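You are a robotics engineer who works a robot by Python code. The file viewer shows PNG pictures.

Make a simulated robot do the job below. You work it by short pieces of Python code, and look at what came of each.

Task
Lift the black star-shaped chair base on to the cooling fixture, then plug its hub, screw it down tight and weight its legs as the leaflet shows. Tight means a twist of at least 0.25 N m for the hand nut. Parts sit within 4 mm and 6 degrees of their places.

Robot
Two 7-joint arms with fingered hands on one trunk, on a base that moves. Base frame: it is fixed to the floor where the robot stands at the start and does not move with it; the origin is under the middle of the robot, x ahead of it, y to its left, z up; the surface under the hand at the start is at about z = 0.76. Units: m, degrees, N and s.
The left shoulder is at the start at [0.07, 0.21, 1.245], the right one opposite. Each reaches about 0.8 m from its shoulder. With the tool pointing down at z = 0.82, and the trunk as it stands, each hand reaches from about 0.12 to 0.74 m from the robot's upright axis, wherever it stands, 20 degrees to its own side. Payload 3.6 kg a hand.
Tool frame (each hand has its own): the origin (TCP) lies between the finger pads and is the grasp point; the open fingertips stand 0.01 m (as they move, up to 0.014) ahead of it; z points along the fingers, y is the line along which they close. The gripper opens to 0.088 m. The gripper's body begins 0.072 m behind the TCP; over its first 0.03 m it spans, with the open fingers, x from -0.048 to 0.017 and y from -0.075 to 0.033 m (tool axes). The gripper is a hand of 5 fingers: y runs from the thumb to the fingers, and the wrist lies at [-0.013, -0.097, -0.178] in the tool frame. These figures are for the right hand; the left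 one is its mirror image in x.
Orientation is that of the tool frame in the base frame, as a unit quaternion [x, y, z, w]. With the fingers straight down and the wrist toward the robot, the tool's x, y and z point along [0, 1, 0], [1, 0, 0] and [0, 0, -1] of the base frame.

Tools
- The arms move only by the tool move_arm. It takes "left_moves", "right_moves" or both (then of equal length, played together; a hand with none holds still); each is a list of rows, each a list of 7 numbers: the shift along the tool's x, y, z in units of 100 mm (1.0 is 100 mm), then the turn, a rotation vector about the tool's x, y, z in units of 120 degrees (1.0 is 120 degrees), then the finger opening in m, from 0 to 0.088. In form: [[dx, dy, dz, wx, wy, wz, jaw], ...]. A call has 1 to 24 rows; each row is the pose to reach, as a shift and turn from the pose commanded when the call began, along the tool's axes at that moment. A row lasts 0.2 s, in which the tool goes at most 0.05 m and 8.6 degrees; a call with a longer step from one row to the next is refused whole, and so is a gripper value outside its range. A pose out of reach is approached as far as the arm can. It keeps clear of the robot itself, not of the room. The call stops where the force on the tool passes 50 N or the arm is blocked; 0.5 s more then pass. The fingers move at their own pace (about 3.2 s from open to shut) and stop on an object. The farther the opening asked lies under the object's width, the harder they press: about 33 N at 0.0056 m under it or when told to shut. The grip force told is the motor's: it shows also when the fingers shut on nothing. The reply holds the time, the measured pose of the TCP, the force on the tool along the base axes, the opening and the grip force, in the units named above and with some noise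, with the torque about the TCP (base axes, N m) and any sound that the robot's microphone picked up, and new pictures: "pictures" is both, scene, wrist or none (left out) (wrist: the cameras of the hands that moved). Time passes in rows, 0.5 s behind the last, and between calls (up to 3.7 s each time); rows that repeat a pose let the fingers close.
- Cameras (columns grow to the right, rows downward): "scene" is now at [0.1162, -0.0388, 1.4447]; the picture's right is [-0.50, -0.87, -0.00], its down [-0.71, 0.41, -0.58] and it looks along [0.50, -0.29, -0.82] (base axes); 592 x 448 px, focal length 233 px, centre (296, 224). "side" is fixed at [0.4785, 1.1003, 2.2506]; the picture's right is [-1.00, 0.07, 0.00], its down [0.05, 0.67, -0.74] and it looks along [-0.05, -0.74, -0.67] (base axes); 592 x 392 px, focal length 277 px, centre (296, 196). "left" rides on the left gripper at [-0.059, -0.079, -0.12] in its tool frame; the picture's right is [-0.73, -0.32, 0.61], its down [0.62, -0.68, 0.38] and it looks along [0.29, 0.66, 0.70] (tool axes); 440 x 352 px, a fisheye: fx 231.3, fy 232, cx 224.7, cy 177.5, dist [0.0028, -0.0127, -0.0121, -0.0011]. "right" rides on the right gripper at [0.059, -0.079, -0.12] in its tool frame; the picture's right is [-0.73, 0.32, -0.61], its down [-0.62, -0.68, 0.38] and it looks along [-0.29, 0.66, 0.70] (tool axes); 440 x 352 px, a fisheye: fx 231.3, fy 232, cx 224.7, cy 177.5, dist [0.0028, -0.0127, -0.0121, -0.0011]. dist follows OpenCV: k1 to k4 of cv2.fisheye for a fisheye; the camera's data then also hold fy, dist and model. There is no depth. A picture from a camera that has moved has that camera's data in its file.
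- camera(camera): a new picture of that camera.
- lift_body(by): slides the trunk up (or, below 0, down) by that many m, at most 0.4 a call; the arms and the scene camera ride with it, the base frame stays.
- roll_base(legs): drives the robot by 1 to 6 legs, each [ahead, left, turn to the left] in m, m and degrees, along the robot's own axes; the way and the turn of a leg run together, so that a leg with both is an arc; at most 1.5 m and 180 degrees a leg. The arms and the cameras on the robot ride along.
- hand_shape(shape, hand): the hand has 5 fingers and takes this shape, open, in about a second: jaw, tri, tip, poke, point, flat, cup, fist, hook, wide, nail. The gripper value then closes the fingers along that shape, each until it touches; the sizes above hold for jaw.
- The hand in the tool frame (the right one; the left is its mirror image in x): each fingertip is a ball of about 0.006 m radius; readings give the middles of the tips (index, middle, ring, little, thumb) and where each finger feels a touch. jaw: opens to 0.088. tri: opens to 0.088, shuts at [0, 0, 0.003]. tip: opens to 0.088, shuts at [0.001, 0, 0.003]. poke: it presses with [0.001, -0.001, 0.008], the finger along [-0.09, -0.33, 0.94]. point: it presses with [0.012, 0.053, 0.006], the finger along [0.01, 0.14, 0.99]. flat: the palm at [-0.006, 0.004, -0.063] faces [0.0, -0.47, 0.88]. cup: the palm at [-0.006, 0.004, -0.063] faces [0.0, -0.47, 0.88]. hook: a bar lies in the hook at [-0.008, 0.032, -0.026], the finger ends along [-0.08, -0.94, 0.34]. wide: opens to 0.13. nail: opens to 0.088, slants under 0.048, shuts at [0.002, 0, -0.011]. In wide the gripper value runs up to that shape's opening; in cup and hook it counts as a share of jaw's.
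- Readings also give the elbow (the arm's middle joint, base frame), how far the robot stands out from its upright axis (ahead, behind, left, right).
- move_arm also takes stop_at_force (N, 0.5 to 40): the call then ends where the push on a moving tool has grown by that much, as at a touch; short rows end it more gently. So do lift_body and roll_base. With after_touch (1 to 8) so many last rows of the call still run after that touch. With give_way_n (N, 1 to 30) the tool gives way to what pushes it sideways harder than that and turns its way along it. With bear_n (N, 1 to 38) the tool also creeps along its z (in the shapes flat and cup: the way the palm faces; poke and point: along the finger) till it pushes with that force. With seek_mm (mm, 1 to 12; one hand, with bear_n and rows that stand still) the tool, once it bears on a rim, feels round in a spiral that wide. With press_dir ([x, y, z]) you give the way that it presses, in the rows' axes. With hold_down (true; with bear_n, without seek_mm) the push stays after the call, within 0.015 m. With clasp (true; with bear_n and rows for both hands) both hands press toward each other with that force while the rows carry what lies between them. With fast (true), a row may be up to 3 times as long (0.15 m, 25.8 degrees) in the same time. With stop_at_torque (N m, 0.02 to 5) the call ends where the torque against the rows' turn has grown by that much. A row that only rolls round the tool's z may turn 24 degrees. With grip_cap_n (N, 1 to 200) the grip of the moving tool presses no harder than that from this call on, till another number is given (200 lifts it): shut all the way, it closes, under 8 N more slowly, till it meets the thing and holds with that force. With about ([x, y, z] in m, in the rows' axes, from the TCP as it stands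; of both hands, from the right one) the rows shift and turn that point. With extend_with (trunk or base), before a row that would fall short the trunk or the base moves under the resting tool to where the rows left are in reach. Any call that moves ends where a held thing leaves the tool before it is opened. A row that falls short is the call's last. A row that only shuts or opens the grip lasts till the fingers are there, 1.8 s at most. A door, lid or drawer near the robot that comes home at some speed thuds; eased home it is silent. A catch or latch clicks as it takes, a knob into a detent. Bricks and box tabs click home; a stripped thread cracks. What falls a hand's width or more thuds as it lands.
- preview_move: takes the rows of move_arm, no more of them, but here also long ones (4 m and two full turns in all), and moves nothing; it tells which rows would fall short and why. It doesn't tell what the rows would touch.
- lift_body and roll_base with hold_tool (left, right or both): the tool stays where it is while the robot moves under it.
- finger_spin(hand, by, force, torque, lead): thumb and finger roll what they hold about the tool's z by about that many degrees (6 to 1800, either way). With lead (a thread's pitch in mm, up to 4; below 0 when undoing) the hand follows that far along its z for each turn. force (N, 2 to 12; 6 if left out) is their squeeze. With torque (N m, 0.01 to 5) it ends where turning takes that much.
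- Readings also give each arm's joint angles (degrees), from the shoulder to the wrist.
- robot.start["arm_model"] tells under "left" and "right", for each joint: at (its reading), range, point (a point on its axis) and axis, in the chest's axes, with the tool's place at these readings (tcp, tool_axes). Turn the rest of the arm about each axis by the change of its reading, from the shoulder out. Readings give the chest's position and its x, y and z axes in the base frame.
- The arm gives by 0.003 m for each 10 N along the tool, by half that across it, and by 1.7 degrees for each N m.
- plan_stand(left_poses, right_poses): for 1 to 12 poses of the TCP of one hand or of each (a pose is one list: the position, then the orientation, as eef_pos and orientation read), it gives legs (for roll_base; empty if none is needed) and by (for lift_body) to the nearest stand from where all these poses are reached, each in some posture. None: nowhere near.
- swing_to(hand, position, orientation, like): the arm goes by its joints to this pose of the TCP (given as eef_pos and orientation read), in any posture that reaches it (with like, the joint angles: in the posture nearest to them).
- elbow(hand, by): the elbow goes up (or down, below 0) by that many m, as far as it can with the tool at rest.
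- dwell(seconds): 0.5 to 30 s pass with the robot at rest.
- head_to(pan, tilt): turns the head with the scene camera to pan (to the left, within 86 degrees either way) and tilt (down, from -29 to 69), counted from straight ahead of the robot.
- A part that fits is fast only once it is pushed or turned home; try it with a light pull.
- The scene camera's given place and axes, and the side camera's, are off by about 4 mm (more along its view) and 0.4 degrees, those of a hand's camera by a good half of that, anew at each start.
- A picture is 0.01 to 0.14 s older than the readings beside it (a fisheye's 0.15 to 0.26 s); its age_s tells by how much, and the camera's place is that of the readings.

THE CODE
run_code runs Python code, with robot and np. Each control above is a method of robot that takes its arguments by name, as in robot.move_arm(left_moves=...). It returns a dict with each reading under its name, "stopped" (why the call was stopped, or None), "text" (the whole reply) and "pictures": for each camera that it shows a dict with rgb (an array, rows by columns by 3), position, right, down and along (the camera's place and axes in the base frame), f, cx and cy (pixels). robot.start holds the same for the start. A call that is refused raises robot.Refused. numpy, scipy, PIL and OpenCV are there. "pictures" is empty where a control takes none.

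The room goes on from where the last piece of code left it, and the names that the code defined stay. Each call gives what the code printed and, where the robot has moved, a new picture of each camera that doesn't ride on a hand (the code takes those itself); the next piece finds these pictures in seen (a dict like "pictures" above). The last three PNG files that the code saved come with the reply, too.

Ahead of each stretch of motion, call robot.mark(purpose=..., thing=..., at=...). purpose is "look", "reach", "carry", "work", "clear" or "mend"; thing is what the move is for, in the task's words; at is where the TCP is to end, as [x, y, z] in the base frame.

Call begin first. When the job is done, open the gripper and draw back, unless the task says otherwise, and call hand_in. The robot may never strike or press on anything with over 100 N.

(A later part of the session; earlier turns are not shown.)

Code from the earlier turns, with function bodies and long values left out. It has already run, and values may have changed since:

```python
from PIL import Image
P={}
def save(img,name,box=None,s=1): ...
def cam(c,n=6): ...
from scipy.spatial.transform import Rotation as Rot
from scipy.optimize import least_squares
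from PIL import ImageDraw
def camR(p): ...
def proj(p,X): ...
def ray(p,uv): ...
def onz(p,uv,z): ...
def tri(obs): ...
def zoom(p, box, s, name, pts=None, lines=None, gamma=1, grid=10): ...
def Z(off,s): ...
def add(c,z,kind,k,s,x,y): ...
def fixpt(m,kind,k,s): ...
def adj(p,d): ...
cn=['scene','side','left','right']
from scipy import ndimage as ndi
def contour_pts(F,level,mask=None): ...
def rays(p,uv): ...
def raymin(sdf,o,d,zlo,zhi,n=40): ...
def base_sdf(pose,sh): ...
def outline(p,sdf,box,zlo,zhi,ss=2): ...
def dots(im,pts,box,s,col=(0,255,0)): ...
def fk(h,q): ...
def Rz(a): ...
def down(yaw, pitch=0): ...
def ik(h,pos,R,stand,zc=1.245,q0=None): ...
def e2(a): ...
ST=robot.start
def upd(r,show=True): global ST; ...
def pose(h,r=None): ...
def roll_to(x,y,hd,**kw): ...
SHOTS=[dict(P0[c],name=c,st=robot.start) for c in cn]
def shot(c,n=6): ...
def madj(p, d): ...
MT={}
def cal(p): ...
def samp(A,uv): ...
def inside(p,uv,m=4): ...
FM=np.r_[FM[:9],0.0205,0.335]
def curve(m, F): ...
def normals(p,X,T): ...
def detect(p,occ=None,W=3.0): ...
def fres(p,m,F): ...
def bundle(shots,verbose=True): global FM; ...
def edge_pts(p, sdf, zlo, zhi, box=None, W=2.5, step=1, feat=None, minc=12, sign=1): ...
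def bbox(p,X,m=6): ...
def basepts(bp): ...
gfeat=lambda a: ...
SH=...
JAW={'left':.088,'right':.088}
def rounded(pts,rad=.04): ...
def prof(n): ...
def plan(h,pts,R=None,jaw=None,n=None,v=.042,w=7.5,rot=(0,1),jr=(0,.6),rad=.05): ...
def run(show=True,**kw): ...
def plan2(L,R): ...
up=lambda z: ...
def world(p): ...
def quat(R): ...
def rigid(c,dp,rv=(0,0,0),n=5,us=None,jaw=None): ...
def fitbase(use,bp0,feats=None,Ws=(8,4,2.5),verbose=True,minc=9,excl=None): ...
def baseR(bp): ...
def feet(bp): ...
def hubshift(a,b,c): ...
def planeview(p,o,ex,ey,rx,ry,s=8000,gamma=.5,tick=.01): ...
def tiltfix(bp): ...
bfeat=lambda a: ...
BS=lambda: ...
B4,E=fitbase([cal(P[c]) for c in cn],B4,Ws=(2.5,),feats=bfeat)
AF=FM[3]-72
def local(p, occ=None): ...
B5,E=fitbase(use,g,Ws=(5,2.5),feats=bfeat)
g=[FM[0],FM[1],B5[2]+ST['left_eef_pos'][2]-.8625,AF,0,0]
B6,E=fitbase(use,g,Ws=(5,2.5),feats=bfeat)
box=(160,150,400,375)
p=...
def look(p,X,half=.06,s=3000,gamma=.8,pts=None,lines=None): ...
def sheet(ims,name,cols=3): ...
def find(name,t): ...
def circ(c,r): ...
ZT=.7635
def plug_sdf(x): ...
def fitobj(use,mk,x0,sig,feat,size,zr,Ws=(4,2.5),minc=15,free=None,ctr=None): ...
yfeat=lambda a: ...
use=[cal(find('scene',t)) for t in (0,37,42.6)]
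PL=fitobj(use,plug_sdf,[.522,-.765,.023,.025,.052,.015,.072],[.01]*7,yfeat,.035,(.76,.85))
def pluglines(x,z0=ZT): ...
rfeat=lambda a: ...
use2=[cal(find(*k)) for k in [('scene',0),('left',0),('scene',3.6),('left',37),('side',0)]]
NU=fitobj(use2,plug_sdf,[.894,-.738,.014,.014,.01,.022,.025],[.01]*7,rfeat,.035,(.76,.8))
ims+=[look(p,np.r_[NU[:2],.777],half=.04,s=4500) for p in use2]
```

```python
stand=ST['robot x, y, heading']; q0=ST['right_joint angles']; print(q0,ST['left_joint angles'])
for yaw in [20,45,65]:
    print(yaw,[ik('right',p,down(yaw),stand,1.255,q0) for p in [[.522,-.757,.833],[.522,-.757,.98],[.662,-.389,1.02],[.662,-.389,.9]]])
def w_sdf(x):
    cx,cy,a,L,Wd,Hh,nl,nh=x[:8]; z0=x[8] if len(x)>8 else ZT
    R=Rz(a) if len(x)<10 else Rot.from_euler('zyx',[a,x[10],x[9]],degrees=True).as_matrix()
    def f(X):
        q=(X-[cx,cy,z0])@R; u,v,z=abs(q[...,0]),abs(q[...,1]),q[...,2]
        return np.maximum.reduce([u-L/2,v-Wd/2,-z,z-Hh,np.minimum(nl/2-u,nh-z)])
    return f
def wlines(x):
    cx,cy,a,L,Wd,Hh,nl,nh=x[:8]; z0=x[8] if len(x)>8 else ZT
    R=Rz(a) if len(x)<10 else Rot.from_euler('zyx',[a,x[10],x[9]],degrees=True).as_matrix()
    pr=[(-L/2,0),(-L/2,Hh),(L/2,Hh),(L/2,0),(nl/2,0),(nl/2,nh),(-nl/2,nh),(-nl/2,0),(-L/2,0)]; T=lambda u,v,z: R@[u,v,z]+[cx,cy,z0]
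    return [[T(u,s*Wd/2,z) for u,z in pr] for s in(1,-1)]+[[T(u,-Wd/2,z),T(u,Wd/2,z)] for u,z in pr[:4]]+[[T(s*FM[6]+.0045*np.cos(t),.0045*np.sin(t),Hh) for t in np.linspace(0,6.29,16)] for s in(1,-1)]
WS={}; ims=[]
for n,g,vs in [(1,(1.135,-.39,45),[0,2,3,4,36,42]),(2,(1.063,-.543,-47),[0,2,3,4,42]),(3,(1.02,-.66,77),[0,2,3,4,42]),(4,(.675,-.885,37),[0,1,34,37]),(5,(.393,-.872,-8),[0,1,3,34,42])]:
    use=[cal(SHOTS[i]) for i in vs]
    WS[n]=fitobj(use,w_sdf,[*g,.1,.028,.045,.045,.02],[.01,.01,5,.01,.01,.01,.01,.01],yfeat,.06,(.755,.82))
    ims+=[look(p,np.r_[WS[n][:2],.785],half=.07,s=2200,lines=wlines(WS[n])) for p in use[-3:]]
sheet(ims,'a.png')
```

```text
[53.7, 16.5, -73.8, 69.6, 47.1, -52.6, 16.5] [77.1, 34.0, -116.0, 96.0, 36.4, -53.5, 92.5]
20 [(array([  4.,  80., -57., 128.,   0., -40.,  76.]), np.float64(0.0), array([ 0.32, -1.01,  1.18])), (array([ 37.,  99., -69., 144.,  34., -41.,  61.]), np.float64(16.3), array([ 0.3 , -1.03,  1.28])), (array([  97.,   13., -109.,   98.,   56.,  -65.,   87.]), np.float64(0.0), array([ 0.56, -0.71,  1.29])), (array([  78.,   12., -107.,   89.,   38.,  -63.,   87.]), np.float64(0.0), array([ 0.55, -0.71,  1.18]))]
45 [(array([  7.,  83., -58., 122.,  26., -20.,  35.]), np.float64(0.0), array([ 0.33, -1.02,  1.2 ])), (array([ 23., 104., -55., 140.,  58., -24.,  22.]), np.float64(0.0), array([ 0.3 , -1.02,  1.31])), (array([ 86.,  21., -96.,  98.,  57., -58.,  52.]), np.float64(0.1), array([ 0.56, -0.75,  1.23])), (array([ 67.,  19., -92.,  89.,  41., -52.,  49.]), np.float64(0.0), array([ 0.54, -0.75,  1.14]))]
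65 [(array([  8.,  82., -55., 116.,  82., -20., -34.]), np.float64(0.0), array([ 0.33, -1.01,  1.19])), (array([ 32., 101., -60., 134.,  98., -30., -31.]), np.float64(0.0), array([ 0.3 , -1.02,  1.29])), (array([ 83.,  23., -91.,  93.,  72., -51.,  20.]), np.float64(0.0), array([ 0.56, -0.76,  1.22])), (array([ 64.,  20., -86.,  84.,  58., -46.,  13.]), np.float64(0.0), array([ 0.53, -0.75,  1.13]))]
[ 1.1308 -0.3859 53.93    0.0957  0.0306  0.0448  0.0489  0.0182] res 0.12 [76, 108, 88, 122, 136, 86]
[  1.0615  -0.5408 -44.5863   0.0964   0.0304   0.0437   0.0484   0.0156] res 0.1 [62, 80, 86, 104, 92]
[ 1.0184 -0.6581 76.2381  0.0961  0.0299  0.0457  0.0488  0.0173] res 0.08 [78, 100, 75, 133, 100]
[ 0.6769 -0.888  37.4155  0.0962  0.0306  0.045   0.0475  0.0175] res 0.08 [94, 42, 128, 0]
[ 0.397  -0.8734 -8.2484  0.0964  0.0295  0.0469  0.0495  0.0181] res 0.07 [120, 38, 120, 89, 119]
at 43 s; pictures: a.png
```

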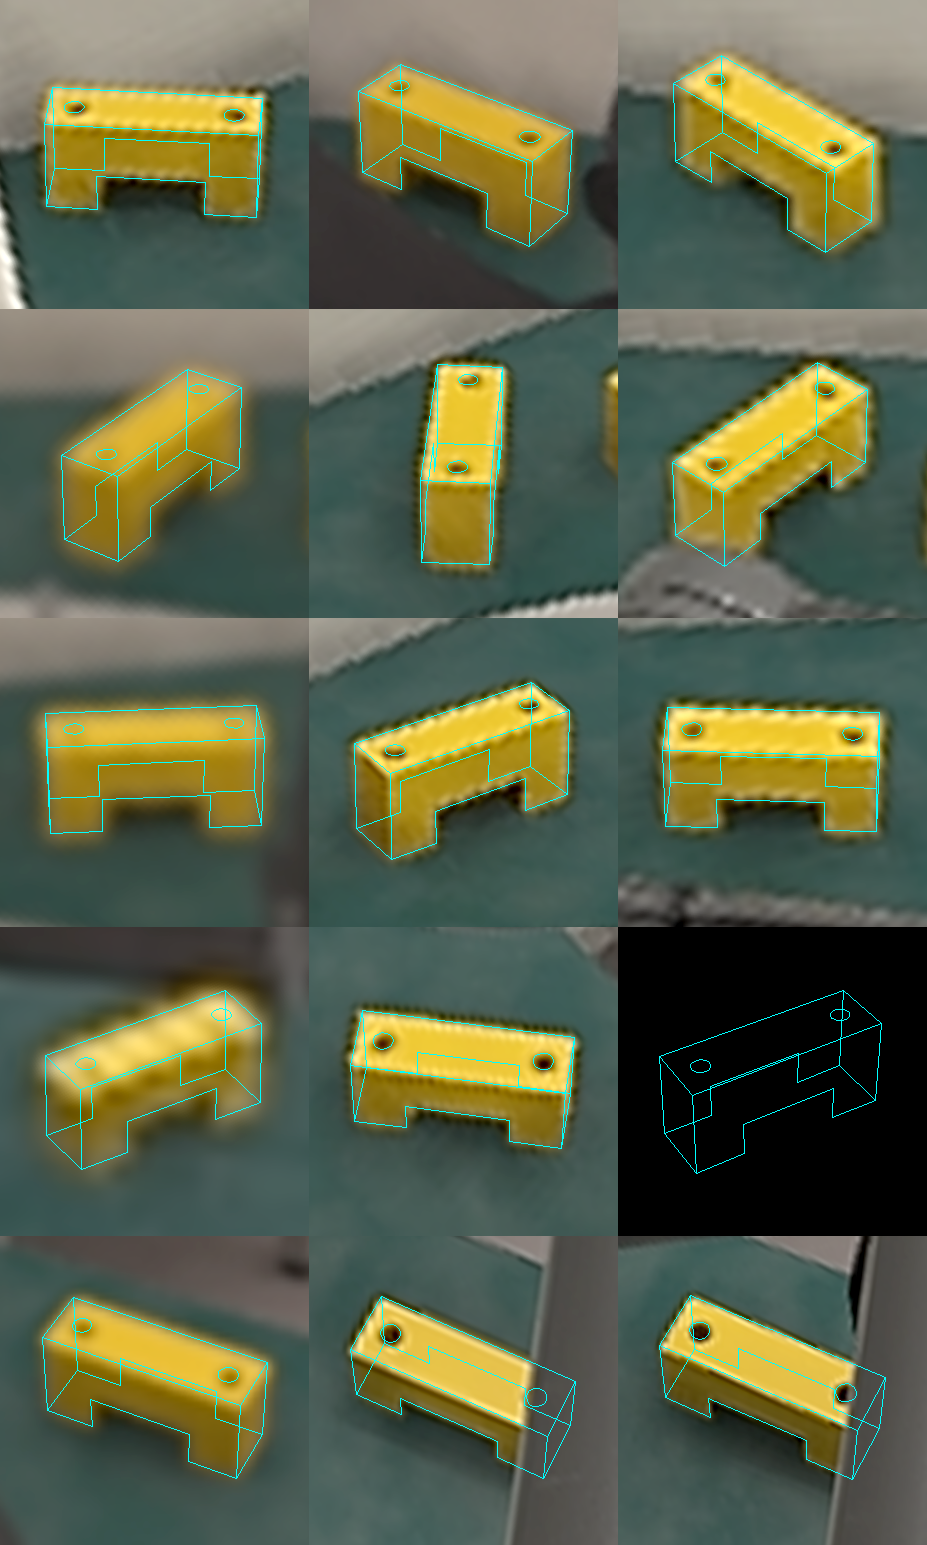

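```python
pl,_=pose('left'); pr,_=pose('right')
robot.mark(purpose='clear',thing='black star-shaped chair base',at=(pl+up(.13)).tolist())
run(left_moves=[[0,0,.01,0,0,0,.06]],right_moves=[[0,0,.01,0,0,0,.06]])
PLG=np.array([.5224,-.757,.832])
mv=plan2(dict(pts=[pl+up(.14),[.56,-.10,1.0]],R=down(-20),rot=(.3,1)),dict(pts=[pr+up(.135),PLG+[.02,.03,.135],PLG+up(.07)],R=down(50),rot=(.25,1)))
t=robot.preview_move(**mv)['text']; print(len(mv['left_moves']),t)
assert 'fall short' not in t
robot.mark(purpose='reach',thing='hub plug',at=PLG.tolist())
run(**mv)
upd(robot.hand_shape(shape='tri',hand='right')); JAW['right']=.088; print(ST['right_fingertips'],ST['right_joint angles'])
for c in cn: P[c]=shot(c)
g=[*FM[:3],AF,0,0]
use=[local(P[c],base_sdf(g,SH)) for c in cn]
B7,E=fitbase(use,g,Ws=(3,2.5),feats=bfeat); print(B7[:4]-[*FM[:3],AF])
zoom(use[3],(0,0,440,352),2.5,'a.png',grid=50,gamma=.8,lines=pluglines(PL))
zoom(use[2],(0,0,440,352),2.5,'b.png',grid=50,gamma=.8)
```

```text
t 44.8 stopped None base [0.1503, -0.5288, 9.8] chest [0.155, -0.5281, 1.2554]
  left [ 0.6459 -0.3115  0.8353] ypr [11.75  5.94 -0.69] F [-0.2, -0.1, 0.3] T [-0.01, 0.0, 0.0] open 0.0619 0.1
  right [ 0.7195 -0.4421  0.835 ] ypr [47.08  6.37 -0.41] F [0.2, -0.3, -0.3] T [-0.04, 0.01, -0.02] open 0.0622 0.1
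  {"left joints allow a turn about the tool's z of": [40.0, -100.0], "right joints allow a turn about the tool's z of": [90.0, -50.0]}
15 every row is in reach
left fingertips at the last pose, as now bent (base frame): [[0.594, -0.117, 0.996], [0.599, -0.104, 0.996], [0.605, -0.091, 0.999], [0.608, -0.079, 1.01], [0.527, -0.087, 0.996]]
right fingertips at the last pose, as now bent (base frame): [[0.543, -0.725, 0.899], [0.554, -0.734, 0.899], [0.564, -0.743, 0.902], [0.576, -0.749, 0.913], [0.5, -0.784, 0.899]]
t 48.5 stopped None base [0.1503, -0.5288, 9.8] chest [0.1529, -0.5292, 1.2571]
  left [ 0.5616 -0.1003  0.9986] ypr [-20.2   -0.19  -0.13] F [-0.6, 0.2, 0.7] T [0.02, 0.0, 0.01] open 0.0619 0.0
  right [ 0.5229 -0.7555  0.9007] ypr [50.12  0.37  0.35] F [-0.4, -0.4, 0.4] T [0.0, 0.0, 0.02] open 0.0622 0.2
  {"left joints allow a turn about the tool's z of": [90.0, -110.0], "right joints allow a turn about the tool's z of": [0.0, 0.0]}
t 49.4 stopped None base [0.1503, -0.5288, 9.8] chest [0.1529, -0.5292, 1.2571]
  left [ 0.5616 -0.1002  0.9989] ypr [-20.2   -0.19  -0.13] F [-0.2, -0.3, -0.1] T [0.02, 0.05, -0.01] open 0.0619 0.1
  right [ 0.523  -0.7554  0.9009] ypr [50.12  0.37  0.35] F [-0.3, -0.3, -0.1] T [0.0, -0.01, -0.02] open 0.0812 0.2
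[[0.0078, 0.0503, 0.0024], [-0.0068, 0.0504, 0.0021], [-0.0218, -0.006, -0.0416], [-0.0307, -0.0085, -0.0463], [-0.0006, -0.0491, 0.0012]] [30.4, 92.5, -73.3, 131.1, 48.3, -21.4, 17.3]
scene 80 [-0.0004 -0.0001  0.0003 -0.0149  0.0024 -0.0031]
left 48 [-0.0005  0.0001  0.0007 -0.0224 -0.0186  0.0032]
right 14 [ 0.0002 -0.0011  0.0001 -0.0385 -0.0001 -0.0619]
[ 0.6619 -0.3882  0.7787 29.459  -0.2157  0.0769] 0.18 [490, 194, 541, 399]
[ 0.6619 -0.3882  0.7788 29.4365 -0.2587  0.0926] 0.19 [498, 194, 548, 409]
[-0.0004  0.0004  0.0037 -0.2046]
at 50 s; pictures: scene, side, a.png, b.png
```

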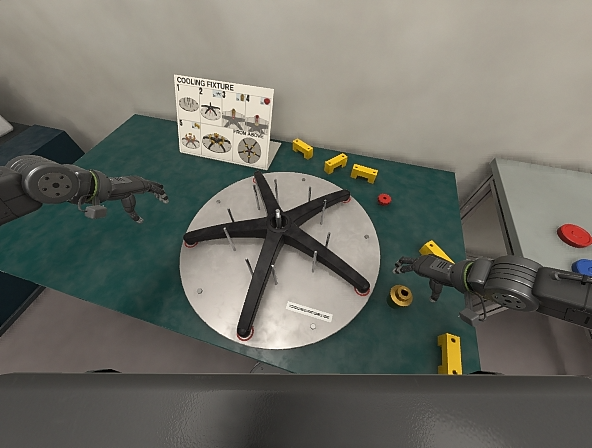

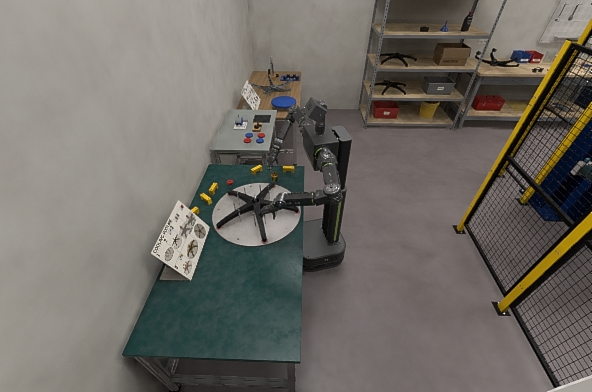

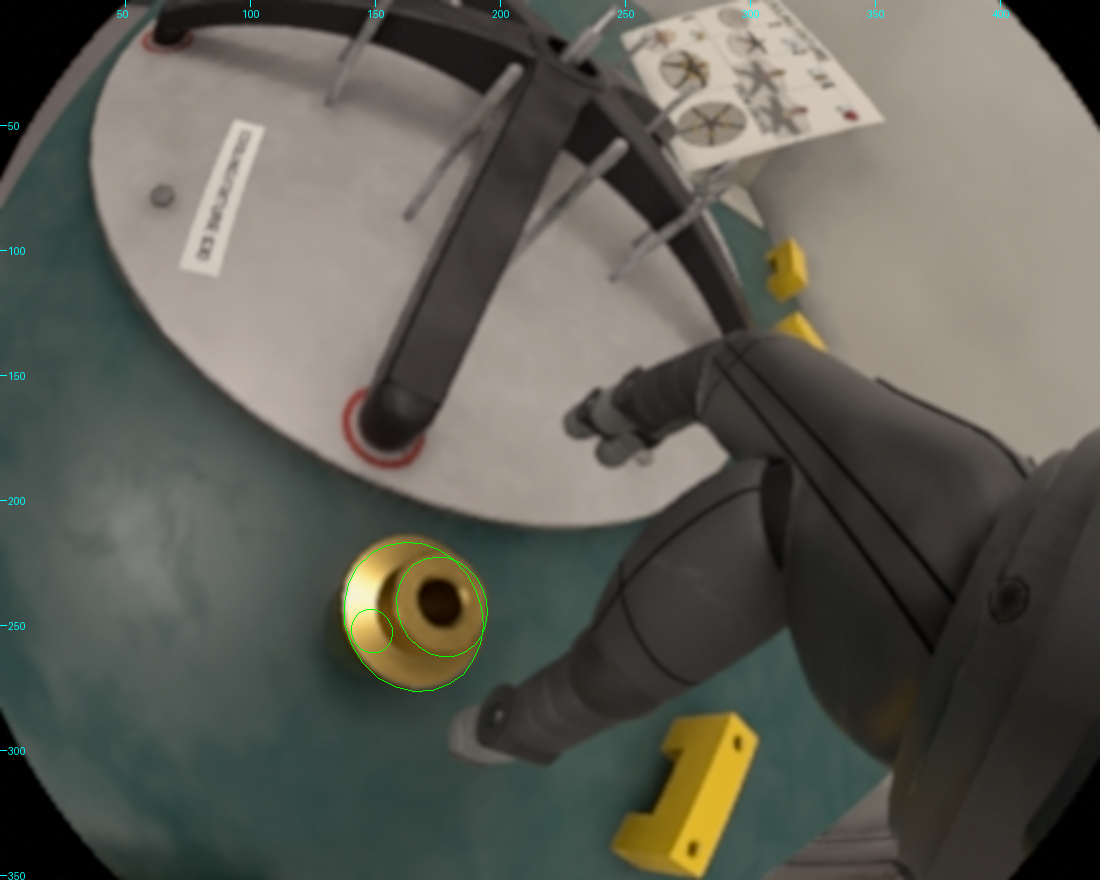

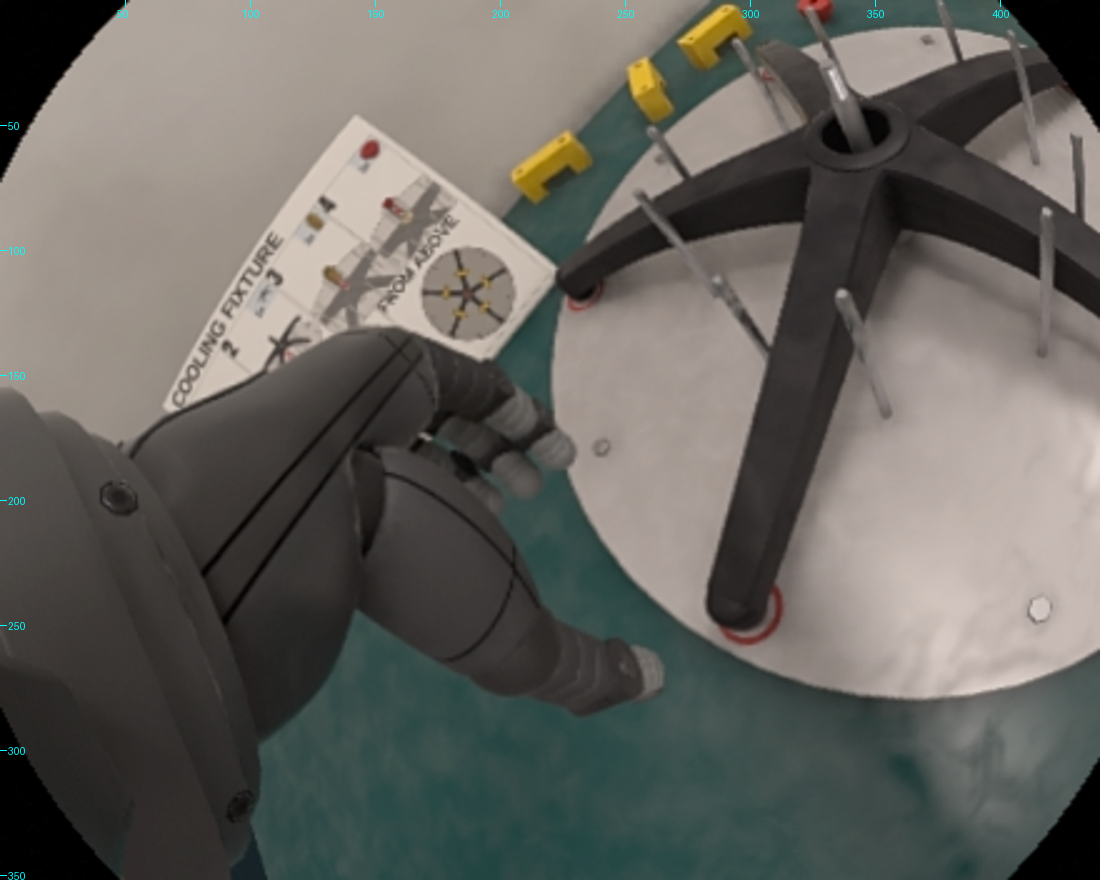

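```python
for i in (38,40,41,42,44,45): SHOTS[i]['F']=np.zeros((0,6)) if SHOTS[i]['name']!='scene' else SHOTS[i]['F']
bundle(BS(),False); print(FM,MT)
use=[cal(P[c]) for c in cn]
ims=[]
for i,k in [(3,3),(3,4),(2,1),(2,0),(0,0),(0,2)]:
    c=fixpt(FM,'ring',k,0); ims.append(look(use[i],c+up(.01),half=.04,s=5000,gamma=.55,lines=[circ(c,.014)]))
sheet(ims,'a.png')
for n,vs in [(1,[0,2,3,4,36,42,48]),(3,[0,2,3,4,42,48]),(5,[0,3,34,42,49])]:
    fitobj([cal(SHOTS[i]) for i in vs],w_sdf,[*WS[n],ZT],[.01,.01,5,.01,.01,.01,.01,.01,.01],yfeat,.06,(.75,.82))
p=use[3]; c=FM[:3]+FM[10]*e2(205)
sheet([look(p,c,half=.05,s=5000,gamma=.55,lines=[[FM[:3]+FM[10]*e2(a)+up(z) for a in range(190,220)] for z in (0,-.012)]),look(p,np.r_[PL[:2],.82],half=.05,s=5000)],'b.png')
```

```text
[  0.6615  -0.388    0.7759 101.6326   0.298    0.1501   0.0359   0.1258   0.1572   0.0203   0.3272] {'scene': array([ 0.001 ,  0.0031,  0.0036, -0.3336, -0.1809, -0.136 ]), 'side': array([-0.002 ,  0.001 ,  0.008 ,  0.1889,  0.1169,  0.2357]), 'left': array([-0.002 ,  0.0005, -0.0009,  0.0573, -0.1296, -0.2788]), 'right': array([ 0.0008, -0.0041,  0.0008, -0.0597, -0.018 ,  0.3243])}
[ 1.1301 -0.3858 54.0738  0.0954  0.0306  0.0448  0.0493  0.0183  0.7641] res 0.1 [76, 108, 88, 122, 138, 86, 128]
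[ 1.0174 -0.6573 76.339   0.0959  0.0299  0.0457  0.0496  0.0177  0.764 ] res 0.08 [78, 98, 75, 133, 100, 102]
[ 0.3964 -0.8726 -8.2425  0.0963  0.0294  0.0471  0.0501  0.018   0.7638] res 0.07 [120, 120, 89, 115, 0]
at 50 s; pictures: a.png, b.png
```

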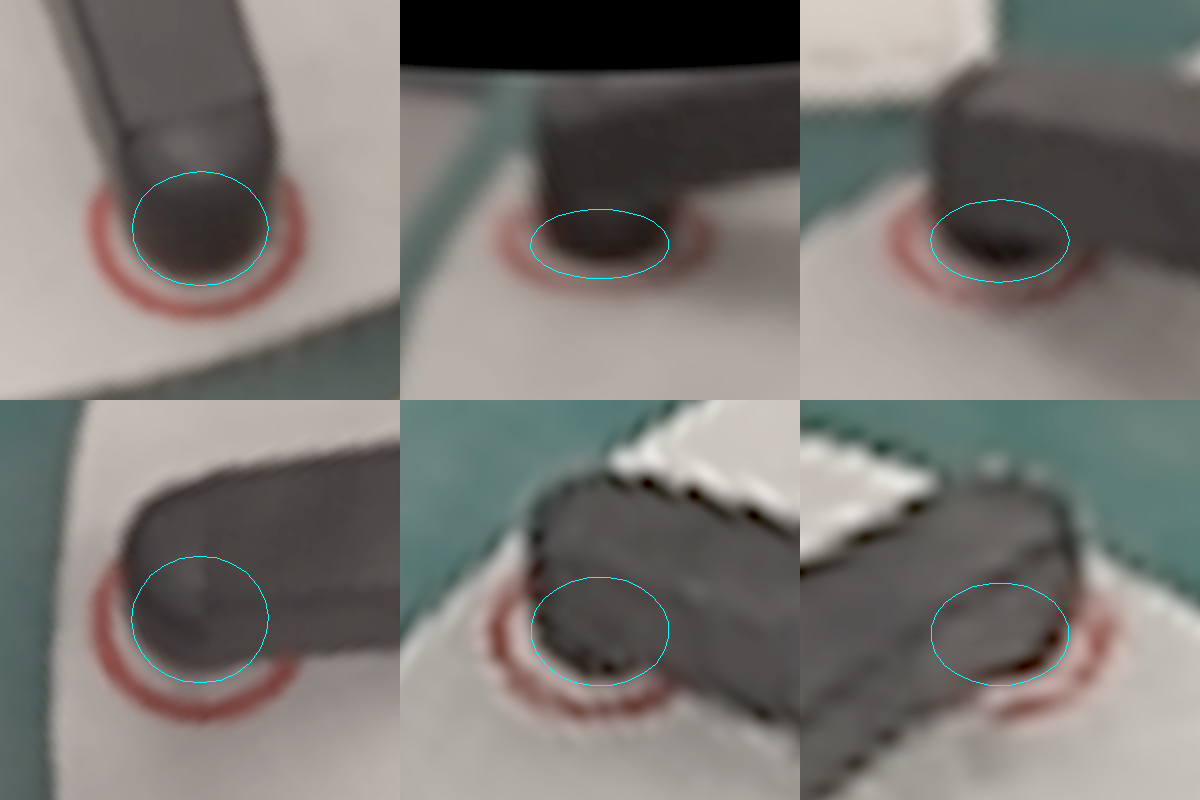

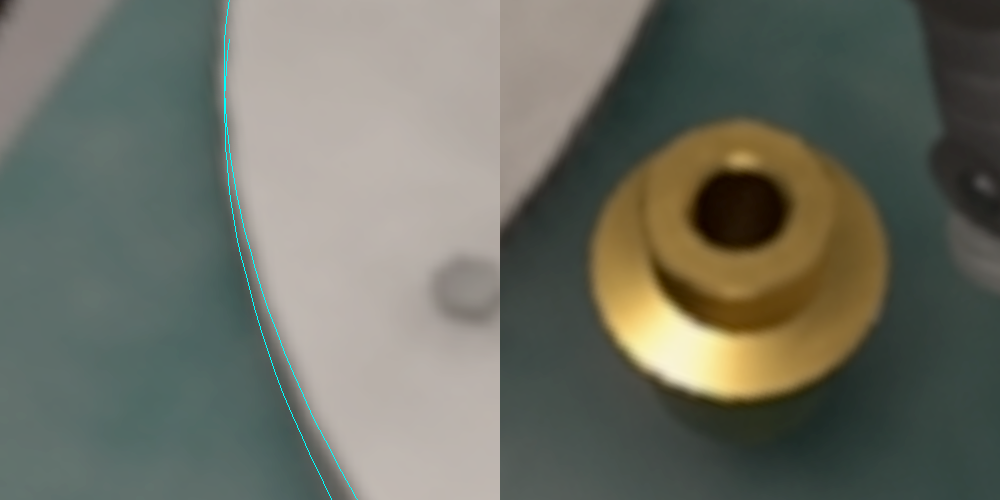

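```python
ZT=.764
def circfit(use,c0,r0,feat,sign=-1,arc=(0,360),W=3,minc=12,fixz=False):
    x=np.r_[c0,r0]
    for it in range(2):
        O=[]
        for p in use:
            for a in np.linspace(*arc,48,endpoint=False):
                X=x[:3]+x[3]*e2(a); u,n=normals(p,X[None],e2(a+90)[None]); u,n=u[0],n[0]
                if n@(u-proj(p,x[:3])[0])<0: n=-n
                s=np.arange(-W-1,W+1.01,.1); pr=sign*samp(feat(p['rgb'].astype(float)),u+s[:,None]*n)
                if pr[-5:].mean()-pr[:5].mean()<minc: continue
                g=np.gradient(ndi.gaussian_filter1d(pr,4)); w=np.maximum(g-.5*g.max(),0); O.append((p,a,u+n*(w*s).sum()/w.sum(),n))
        S=least_squares(lambda y: np.r_[[(proj(p,y[:3]+y[3]*e2(a))[0]-u)@n for p,a,u,n in O],(y[2]-c0[2])/(1e-5 if fixz else .01)],x,x_scale=.001,loss='cauchy',f_scale=.4); x=S.x
    print('circle',x,len(O),np.median(abs(S.fun)).round(2)); return x
vs=[cal(SHOTS[i]) for i in (0,34,46,49)]
FL=circfit(vs,[.522,-.7565,.816],.03,yfeat,minc=30)
PLG=np.array([FL[0],FL[1],.834])
run(right_moves=plan('right',[PLG],R=down(50),jaw=.052,v=.018))
run(right_moves=[[0,0,0,0,0,0,0.]]*3)
P['right']=shot('right'); zoom(cal(P['right']),(120,120,340,330),4.5,'a.png',grid=50,gamma=.8,lines=[circ(FL[:3],FL[3])])
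```

```text
circle [ 0.5207 -0.755   0.8201  0.0293] 186 0.14
t 53.8 stopped None base [0.1503, -0.5288, 9.8] chest [0.1529, -0.5292, 1.2571]
  left [ 0.5616 -0.1001  0.9989] ypr [-20.2   -0.19  -0.13] F [0.4, -0.4, 0.0] T [-0.01, 0.01, -0.03] open 0.0619 0.2
  right [ 0.5215 -0.7556  0.8359] ypr [49.76 -0.29 -0.14] F [0.1, -0.5, -0.1] T [0.0, 0.0, -0.03] open 0.0517 0.0
  {"right joints allow a turn about the tool's z of": [0.0, 0.0]}
t 56.1 stopped None base [0.1503, -0.5288, 9.8] chest [0.153, -0.5294, 1.2571]
  left [ 0.5617 -0.1003  0.9989] ypr [-20.2   -0.19  -0.13] F [-0.5, 0.2, 1.3] T [-0.02, 0.02, -0.02] open 0.0619 0.0
  right [ 0.5217 -0.756   0.8357] ypr [49.65 -0.36  0.01] F [-0.2, -0.4, -0.2] T [-0.01, 0.01, 0.01] open 0.0224 24.5
  {'left_mean force': [-0.1, 0.0, 0.0], 'right_mean force': [0.01, -0.1, -0.02], 'right_touch': [[0.0066, 0.0172, 0.0026], [-0.0072, 0.0161, 0.0038], None, None, [0.0014, -0.0179, 0.0015]], "right joints allow a turn about the tool's z of": [0.0, 0.0]}
at 56 s; pictures: scene, side, a.png
```

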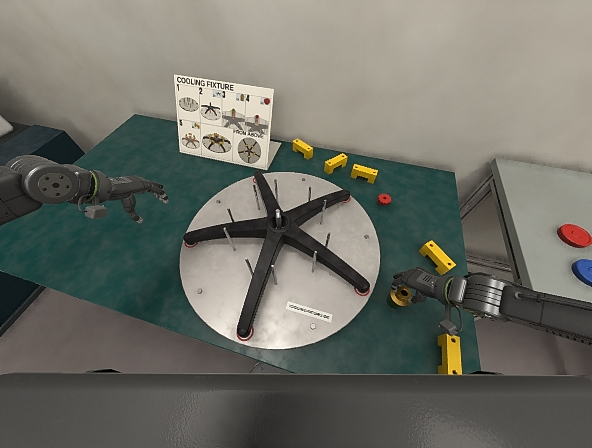

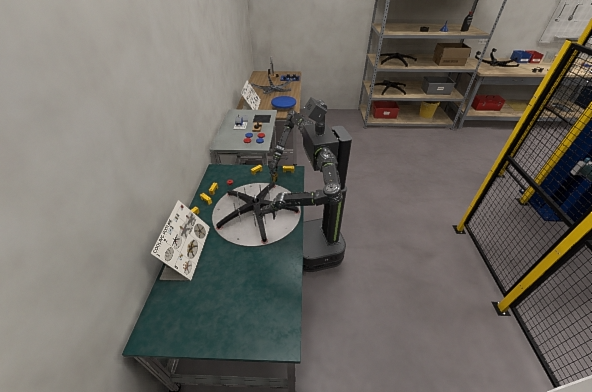

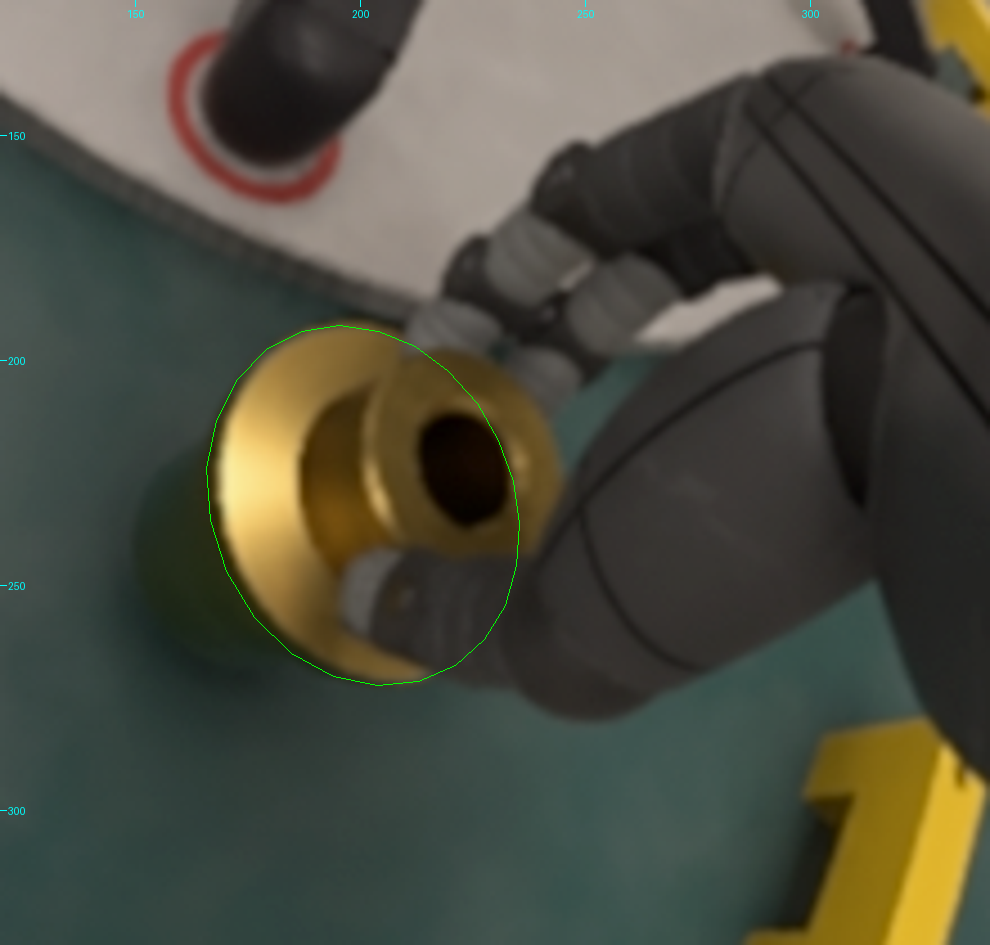

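```python
G0=P['right']; PLG0=pose('right')
STUD=np.r_[FM[:2],FM[2]+FM[8]]
robot.mark(purpose='carry',thing='hub plug',at=[float(STUD[0]),float(STUD[1]),.9])
def shiftrows(h,ds,jaw=None):
    _,Ra=pose(h); return [[*(Ra.T@np.array(d)*10),0,0,0,JAW[h] if jaw is None else jaw] for d in ds]
run(right_moves=shiftrows('right',[up(z) for z in (.001,.003,.007,.013,.021,.03)]))
P['right']=shot('right')
sheet([zoom(q,(140,140,300,300),4,None,grid=50,gamma=.8) for q in (G0,P['right'])],'a.png')
```

```text
t 58.8 stopped None base [0.1503, -0.5288, 9.8] chest [0.1531, -0.5297, 1.2561]
  left [ 0.5621 -0.1006  0.9989] ypr [-20.2   -0.09  -0.07] F [0.8, -1.2, -0.3] T [-0.02, -0.01, -0.02] open 0.0619 0.0
  right [ 0.523  -0.7557  0.8652] ypr [49.65 -0.4  -0.1 ] F [0.3, -0.1, -7.3] T [-0.02, 0.0, -0.02] open 0.0213 33.2
  {'right_touch': [[0.0021, 0.0183, 0.0037], [-0.0078, 0.0157, 0.0035], None, None, [-0.0012, -0.0183, 0.0014]], "right joints allow a turn about the tool's z of": [0.0, 0.0]}
at 59 s; pictures: scene, side, a.png
```

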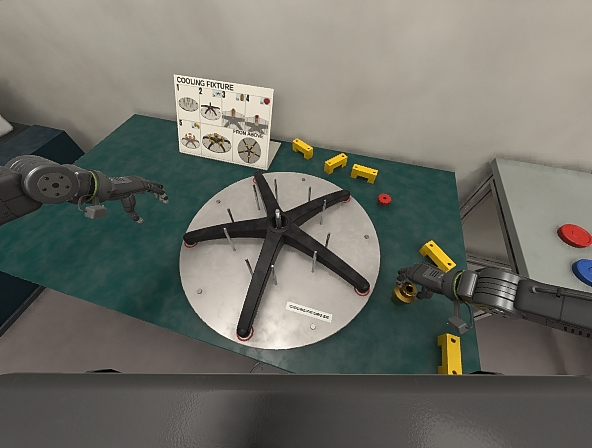

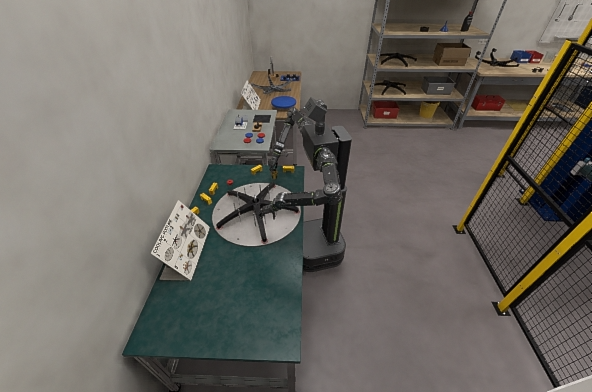

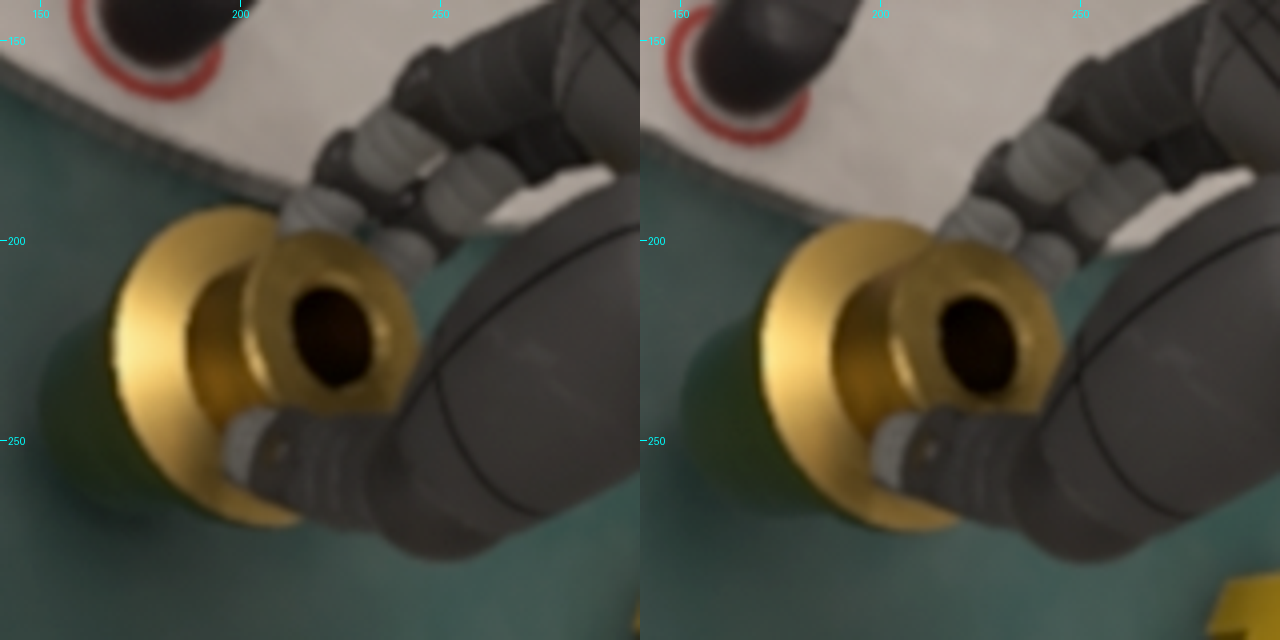

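```python
tg=np.r_[STUD[:2],1.017]+down(50)@[.002,0,0]
rows=plan('right',[[.575,-.66,1.03],tg+[-.008,-.03,.012],tg],R=down(50),v=.033,rad=.07)
t=robot.preview_move(right_moves=rows)['text']; print(len(rows),t); assert 'fall short' not in t
run(right_moves=rows)
for c in ['scene','left','right']: P[c]=shot(c)
BF=np.array([FM[0],FM[1],.778,FM[3]-72,0,0])
use=[local(P[c],base_sdf(BF,SH)) for c in ['scene','left','right']]
ax=[STUD+up(z) for z in np.linspace(-.03,.1,10)]
sheet([look(p,STUD+up(.03),half=.07,s=4000,gamma=.7,lines=[ax,circ(STUD,.006)]) for p in use],'a.png')
zoom(use[2],(0,0,440,352),2,'b.png',grid=50,gamma=.8)
```

```text
16 every row is in reach
right fingertips at the last pose, as now bent (base frame): [[0.665, -0.367, 1.013], [0.676, -0.376, 1.012], [0.67, -0.401, 1.071], [0.677, -0.408, 1.075], [0.645, -0.402, 1.014]]
t 63.3 stopped None base [0.1503, -0.5288, 9.8] chest [0.1551, -0.5271, 1.2561]
  left [ 0.5612 -0.1     0.999 ] ypr [-20.2   -0.19  -0.13] F [-0.2, -0.2, 1.2] T [0.03, 0.0, -0.02] open 0.0619 0.1
  right [ 0.6575 -0.384   1.0147] ypr [50.12  0.11 -0.04] F [0.4, -0.4, -8.3] T [-0.01, -0.04, 0.01] open 0.0192 32.7
  {'right_touch': [[0.009, 0.0152, 0.0037], [-0.0028, 0.014, 0.0044], None, None, [0.0021, -0.0194, 0.002]], "right joints allow a turn about the tool's z of": [100.0, -90.0]}
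scene 64 [-0.0001  0.0001  0.      0.0047  0.0058  0.0023]
left 41 [-0.0009 -0.0002  0.0006 -0.0453  0.0162 -0.0764]
right 43 [-0.0001  0.0004  0.0002  0.019  -0.021   0.0261]
at 63 s; pictures: scene, side, a.png, b.png
```

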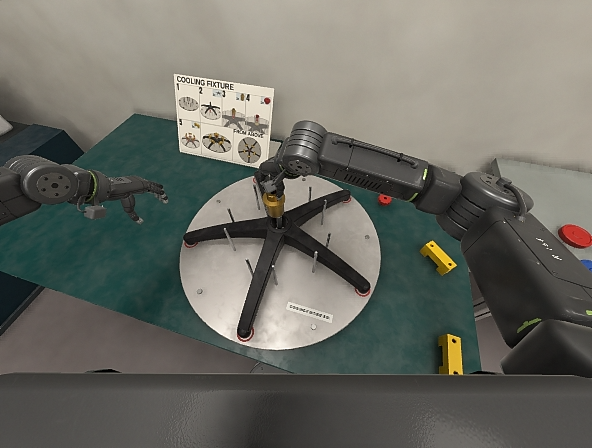

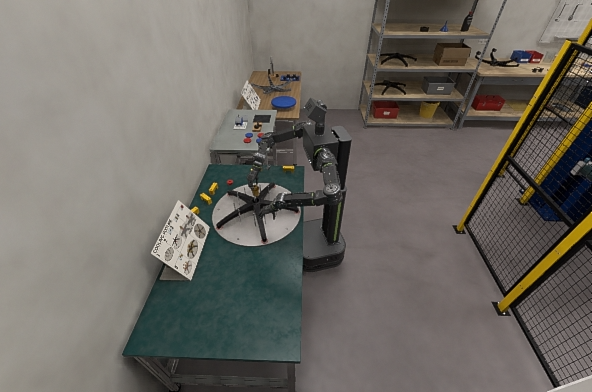

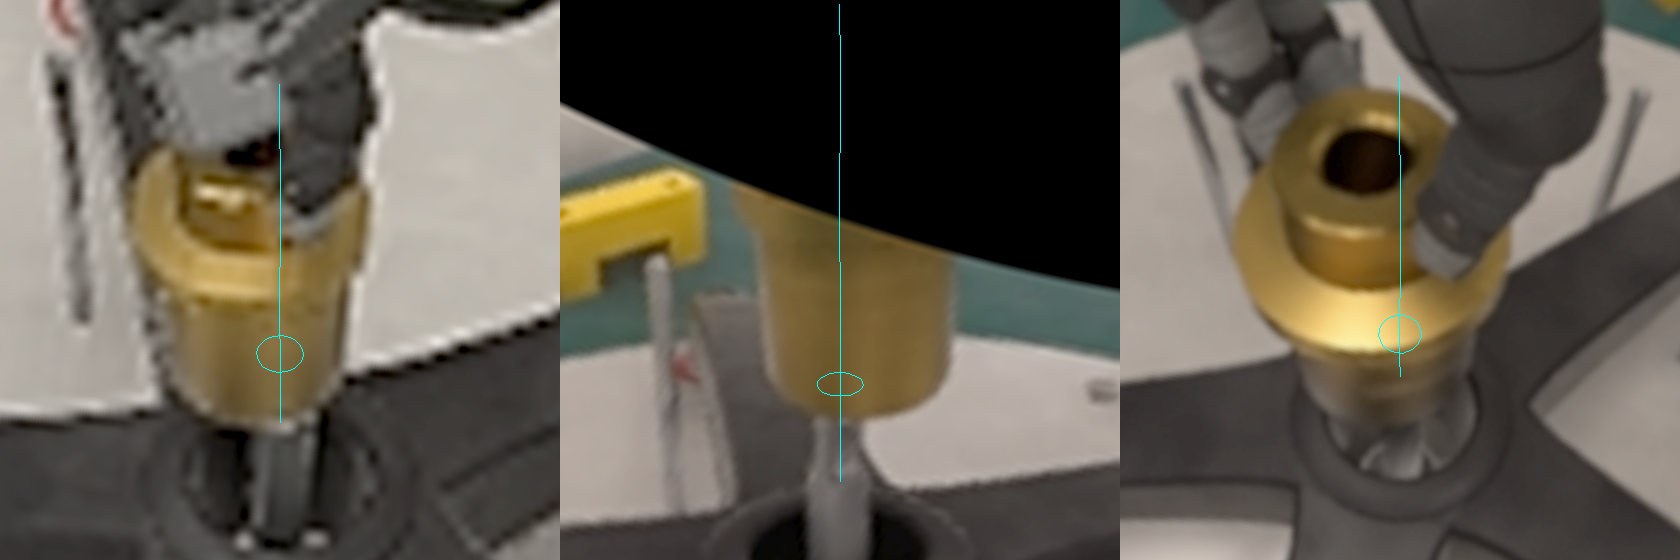

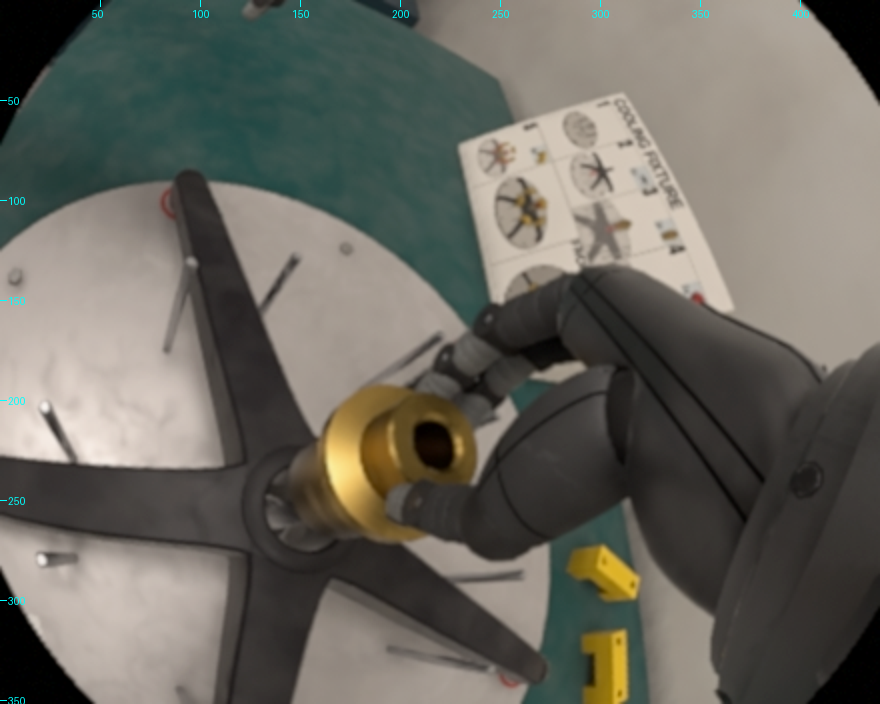

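```python
def rev_sdf(c,tx,ty,zs_,rs_):
    R=Rot.from_rotvec([tx,ty,0],degrees=True).as_matrix(); poly=np.array([(-.01,zs_[0]),*zip(rs_,zs_),(-.01,zs_[-1])])
    def f(X):
        q=(X-c)@R; rho=np.hypot(q[...,0],q[...,1]); z=q[...,2]; dm=np.full(rho.shape,9.)
        for a,b in zip(poly[:-1],poly[1:]):
            e=b-a; t=np.clip(((rho-a[0])*e[0]+(z-a[1])*e[1])/(e@e),0,1); dm=np.minimum(dm,np.hypot(rho-a[0]-t*e[0],z-a[1]-t*e[1]))
        ins=(z>zs_[0])&(z<zs_[-1])&(rho<np.interp(z,zs_,rs_)); return np.where(ins,-dm,dm)
    return f
def plug2(x): return rev_sdf(np.array(x[:3]),x[3],x[4],[0,.003,x[7]-.008,x[7],x[7]+.006,x[8]-.002,x[8]],[x[5]-.002,x[5],x[6],.0295,.018,.018,.016])
X=fitobj(use,plug2,[.655,-.383,.943,0,0,.022,.0245,.056,.078],[.01,.01,.005,3,3,.002,.002,.002,.002],yfeat,.035,(.93,1.035),Ws=(5,3,2.5))
Rp=Rot.from_rotvec([X[3],X[4],0],degrees=True).as_matrix()
L=[[X[:3]+Rp@(r*e2(a)+up(z)) for a in range(0,361,15)] for r,z in [(X[5]-.002,0),(.0295,X[7]),(.016,X[8]),(.0085,X[8]-.003)]]
sheet([look(p,STUD+up(.03),half=.07,s=4000,gamma=.7,lines=L+[circ(STUD,.006),circ(STUD-up(.026),.008),circ(np.r_[STUD[:2],.88],.025)]) for p in use],'a.png')
print(X[:3]-STUD)
```

```text
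[ 0.6545 -0.3826  0.9381  0.5867  0.2296  0.019   0.0235  0.0571  0.082 ] res 0.15 [72, 98, 152]
[-0.007   0.0054  0.005 ]
at 63 s; pictures: a.png
```

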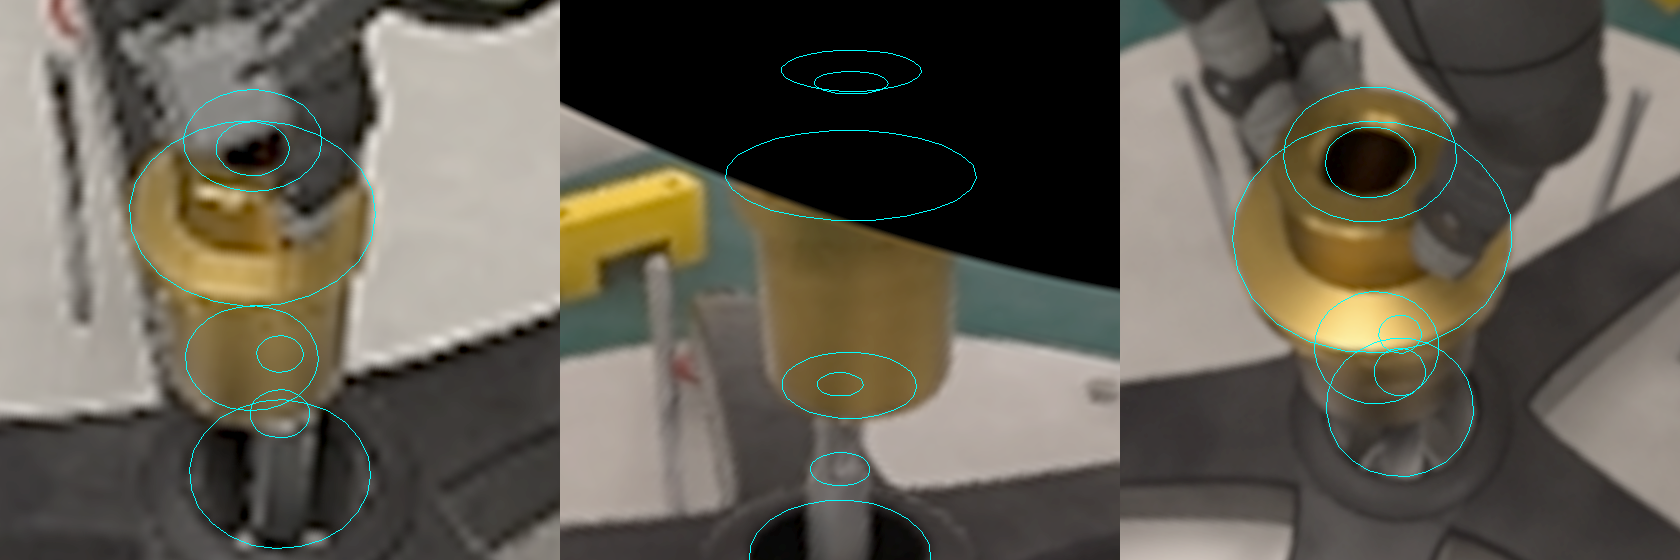

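```python
def rel(h,steps,jaw=None):
    _,Ra=pose(h); return [[*(Ra.T@np.array(d,float)*10),*(Ra.T@np.array(rv,float)/120),JAW[h] if jaw is None else jaw] for d,rv in steps]
d=np.array([.0079,-.0049,0]); rv=np.array([1.3,0,0])
run(right_moves=rel('right',[(d*.6,rv*.6),(d-up(.001),rv)]))
for c in ['scene','left','right']: P[c]=shot(c)
use=[local(P[c],base_sdf(BF,SH)) for c in ['scene','left','right']]
L=[ax,circ(STUD+up(.012),.0225),circ(STUD+up(.062),.0295)]
sheet([look(p,STUD+up(.03),half=.06,s=4500,gamma=.7,lines=L) for p in use],'a.png')
```

```text
t 64.1 stopped None base [0.1503, -0.5288, 9.8] chest [0.1553, -0.5272, 1.2561]
  left [ 0.5614 -0.1001  0.999 ] ypr [-20.2   -0.19  -0.13] F [0.6, -0.3, 0.4] T [-0.02, 0.0, 0.01] open 0.0619 0.1
  right [ 0.6657 -0.3907  1.015 ] ypr [50.23 -0.49  0.67] F [-0.7, -0.9, -7.8] T [0.02, 0.03, 0.01] open 0.0192 33.0
  {'right_touch': [[0.0094, 0.0149, 0.0043], [-0.0038, 0.0146, 0.0035], None, None, [0.0015, -0.0183, 0.0031]], "right joints allow a turn about the tool's z of": [100.0, -90.0]}
scene 68 [-0.0002  0.0001  0.0002  0.0079  0.0118 -0.0009]
left 41 [-0.001  -0.0002  0.0008 -0.0547  0.0112 -0.0749]
right 44 [-0.0014  0.0003  0.0014  0.026  -0.0104  0.1066]
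at 64 s; pictures: scene, side, a.png
```

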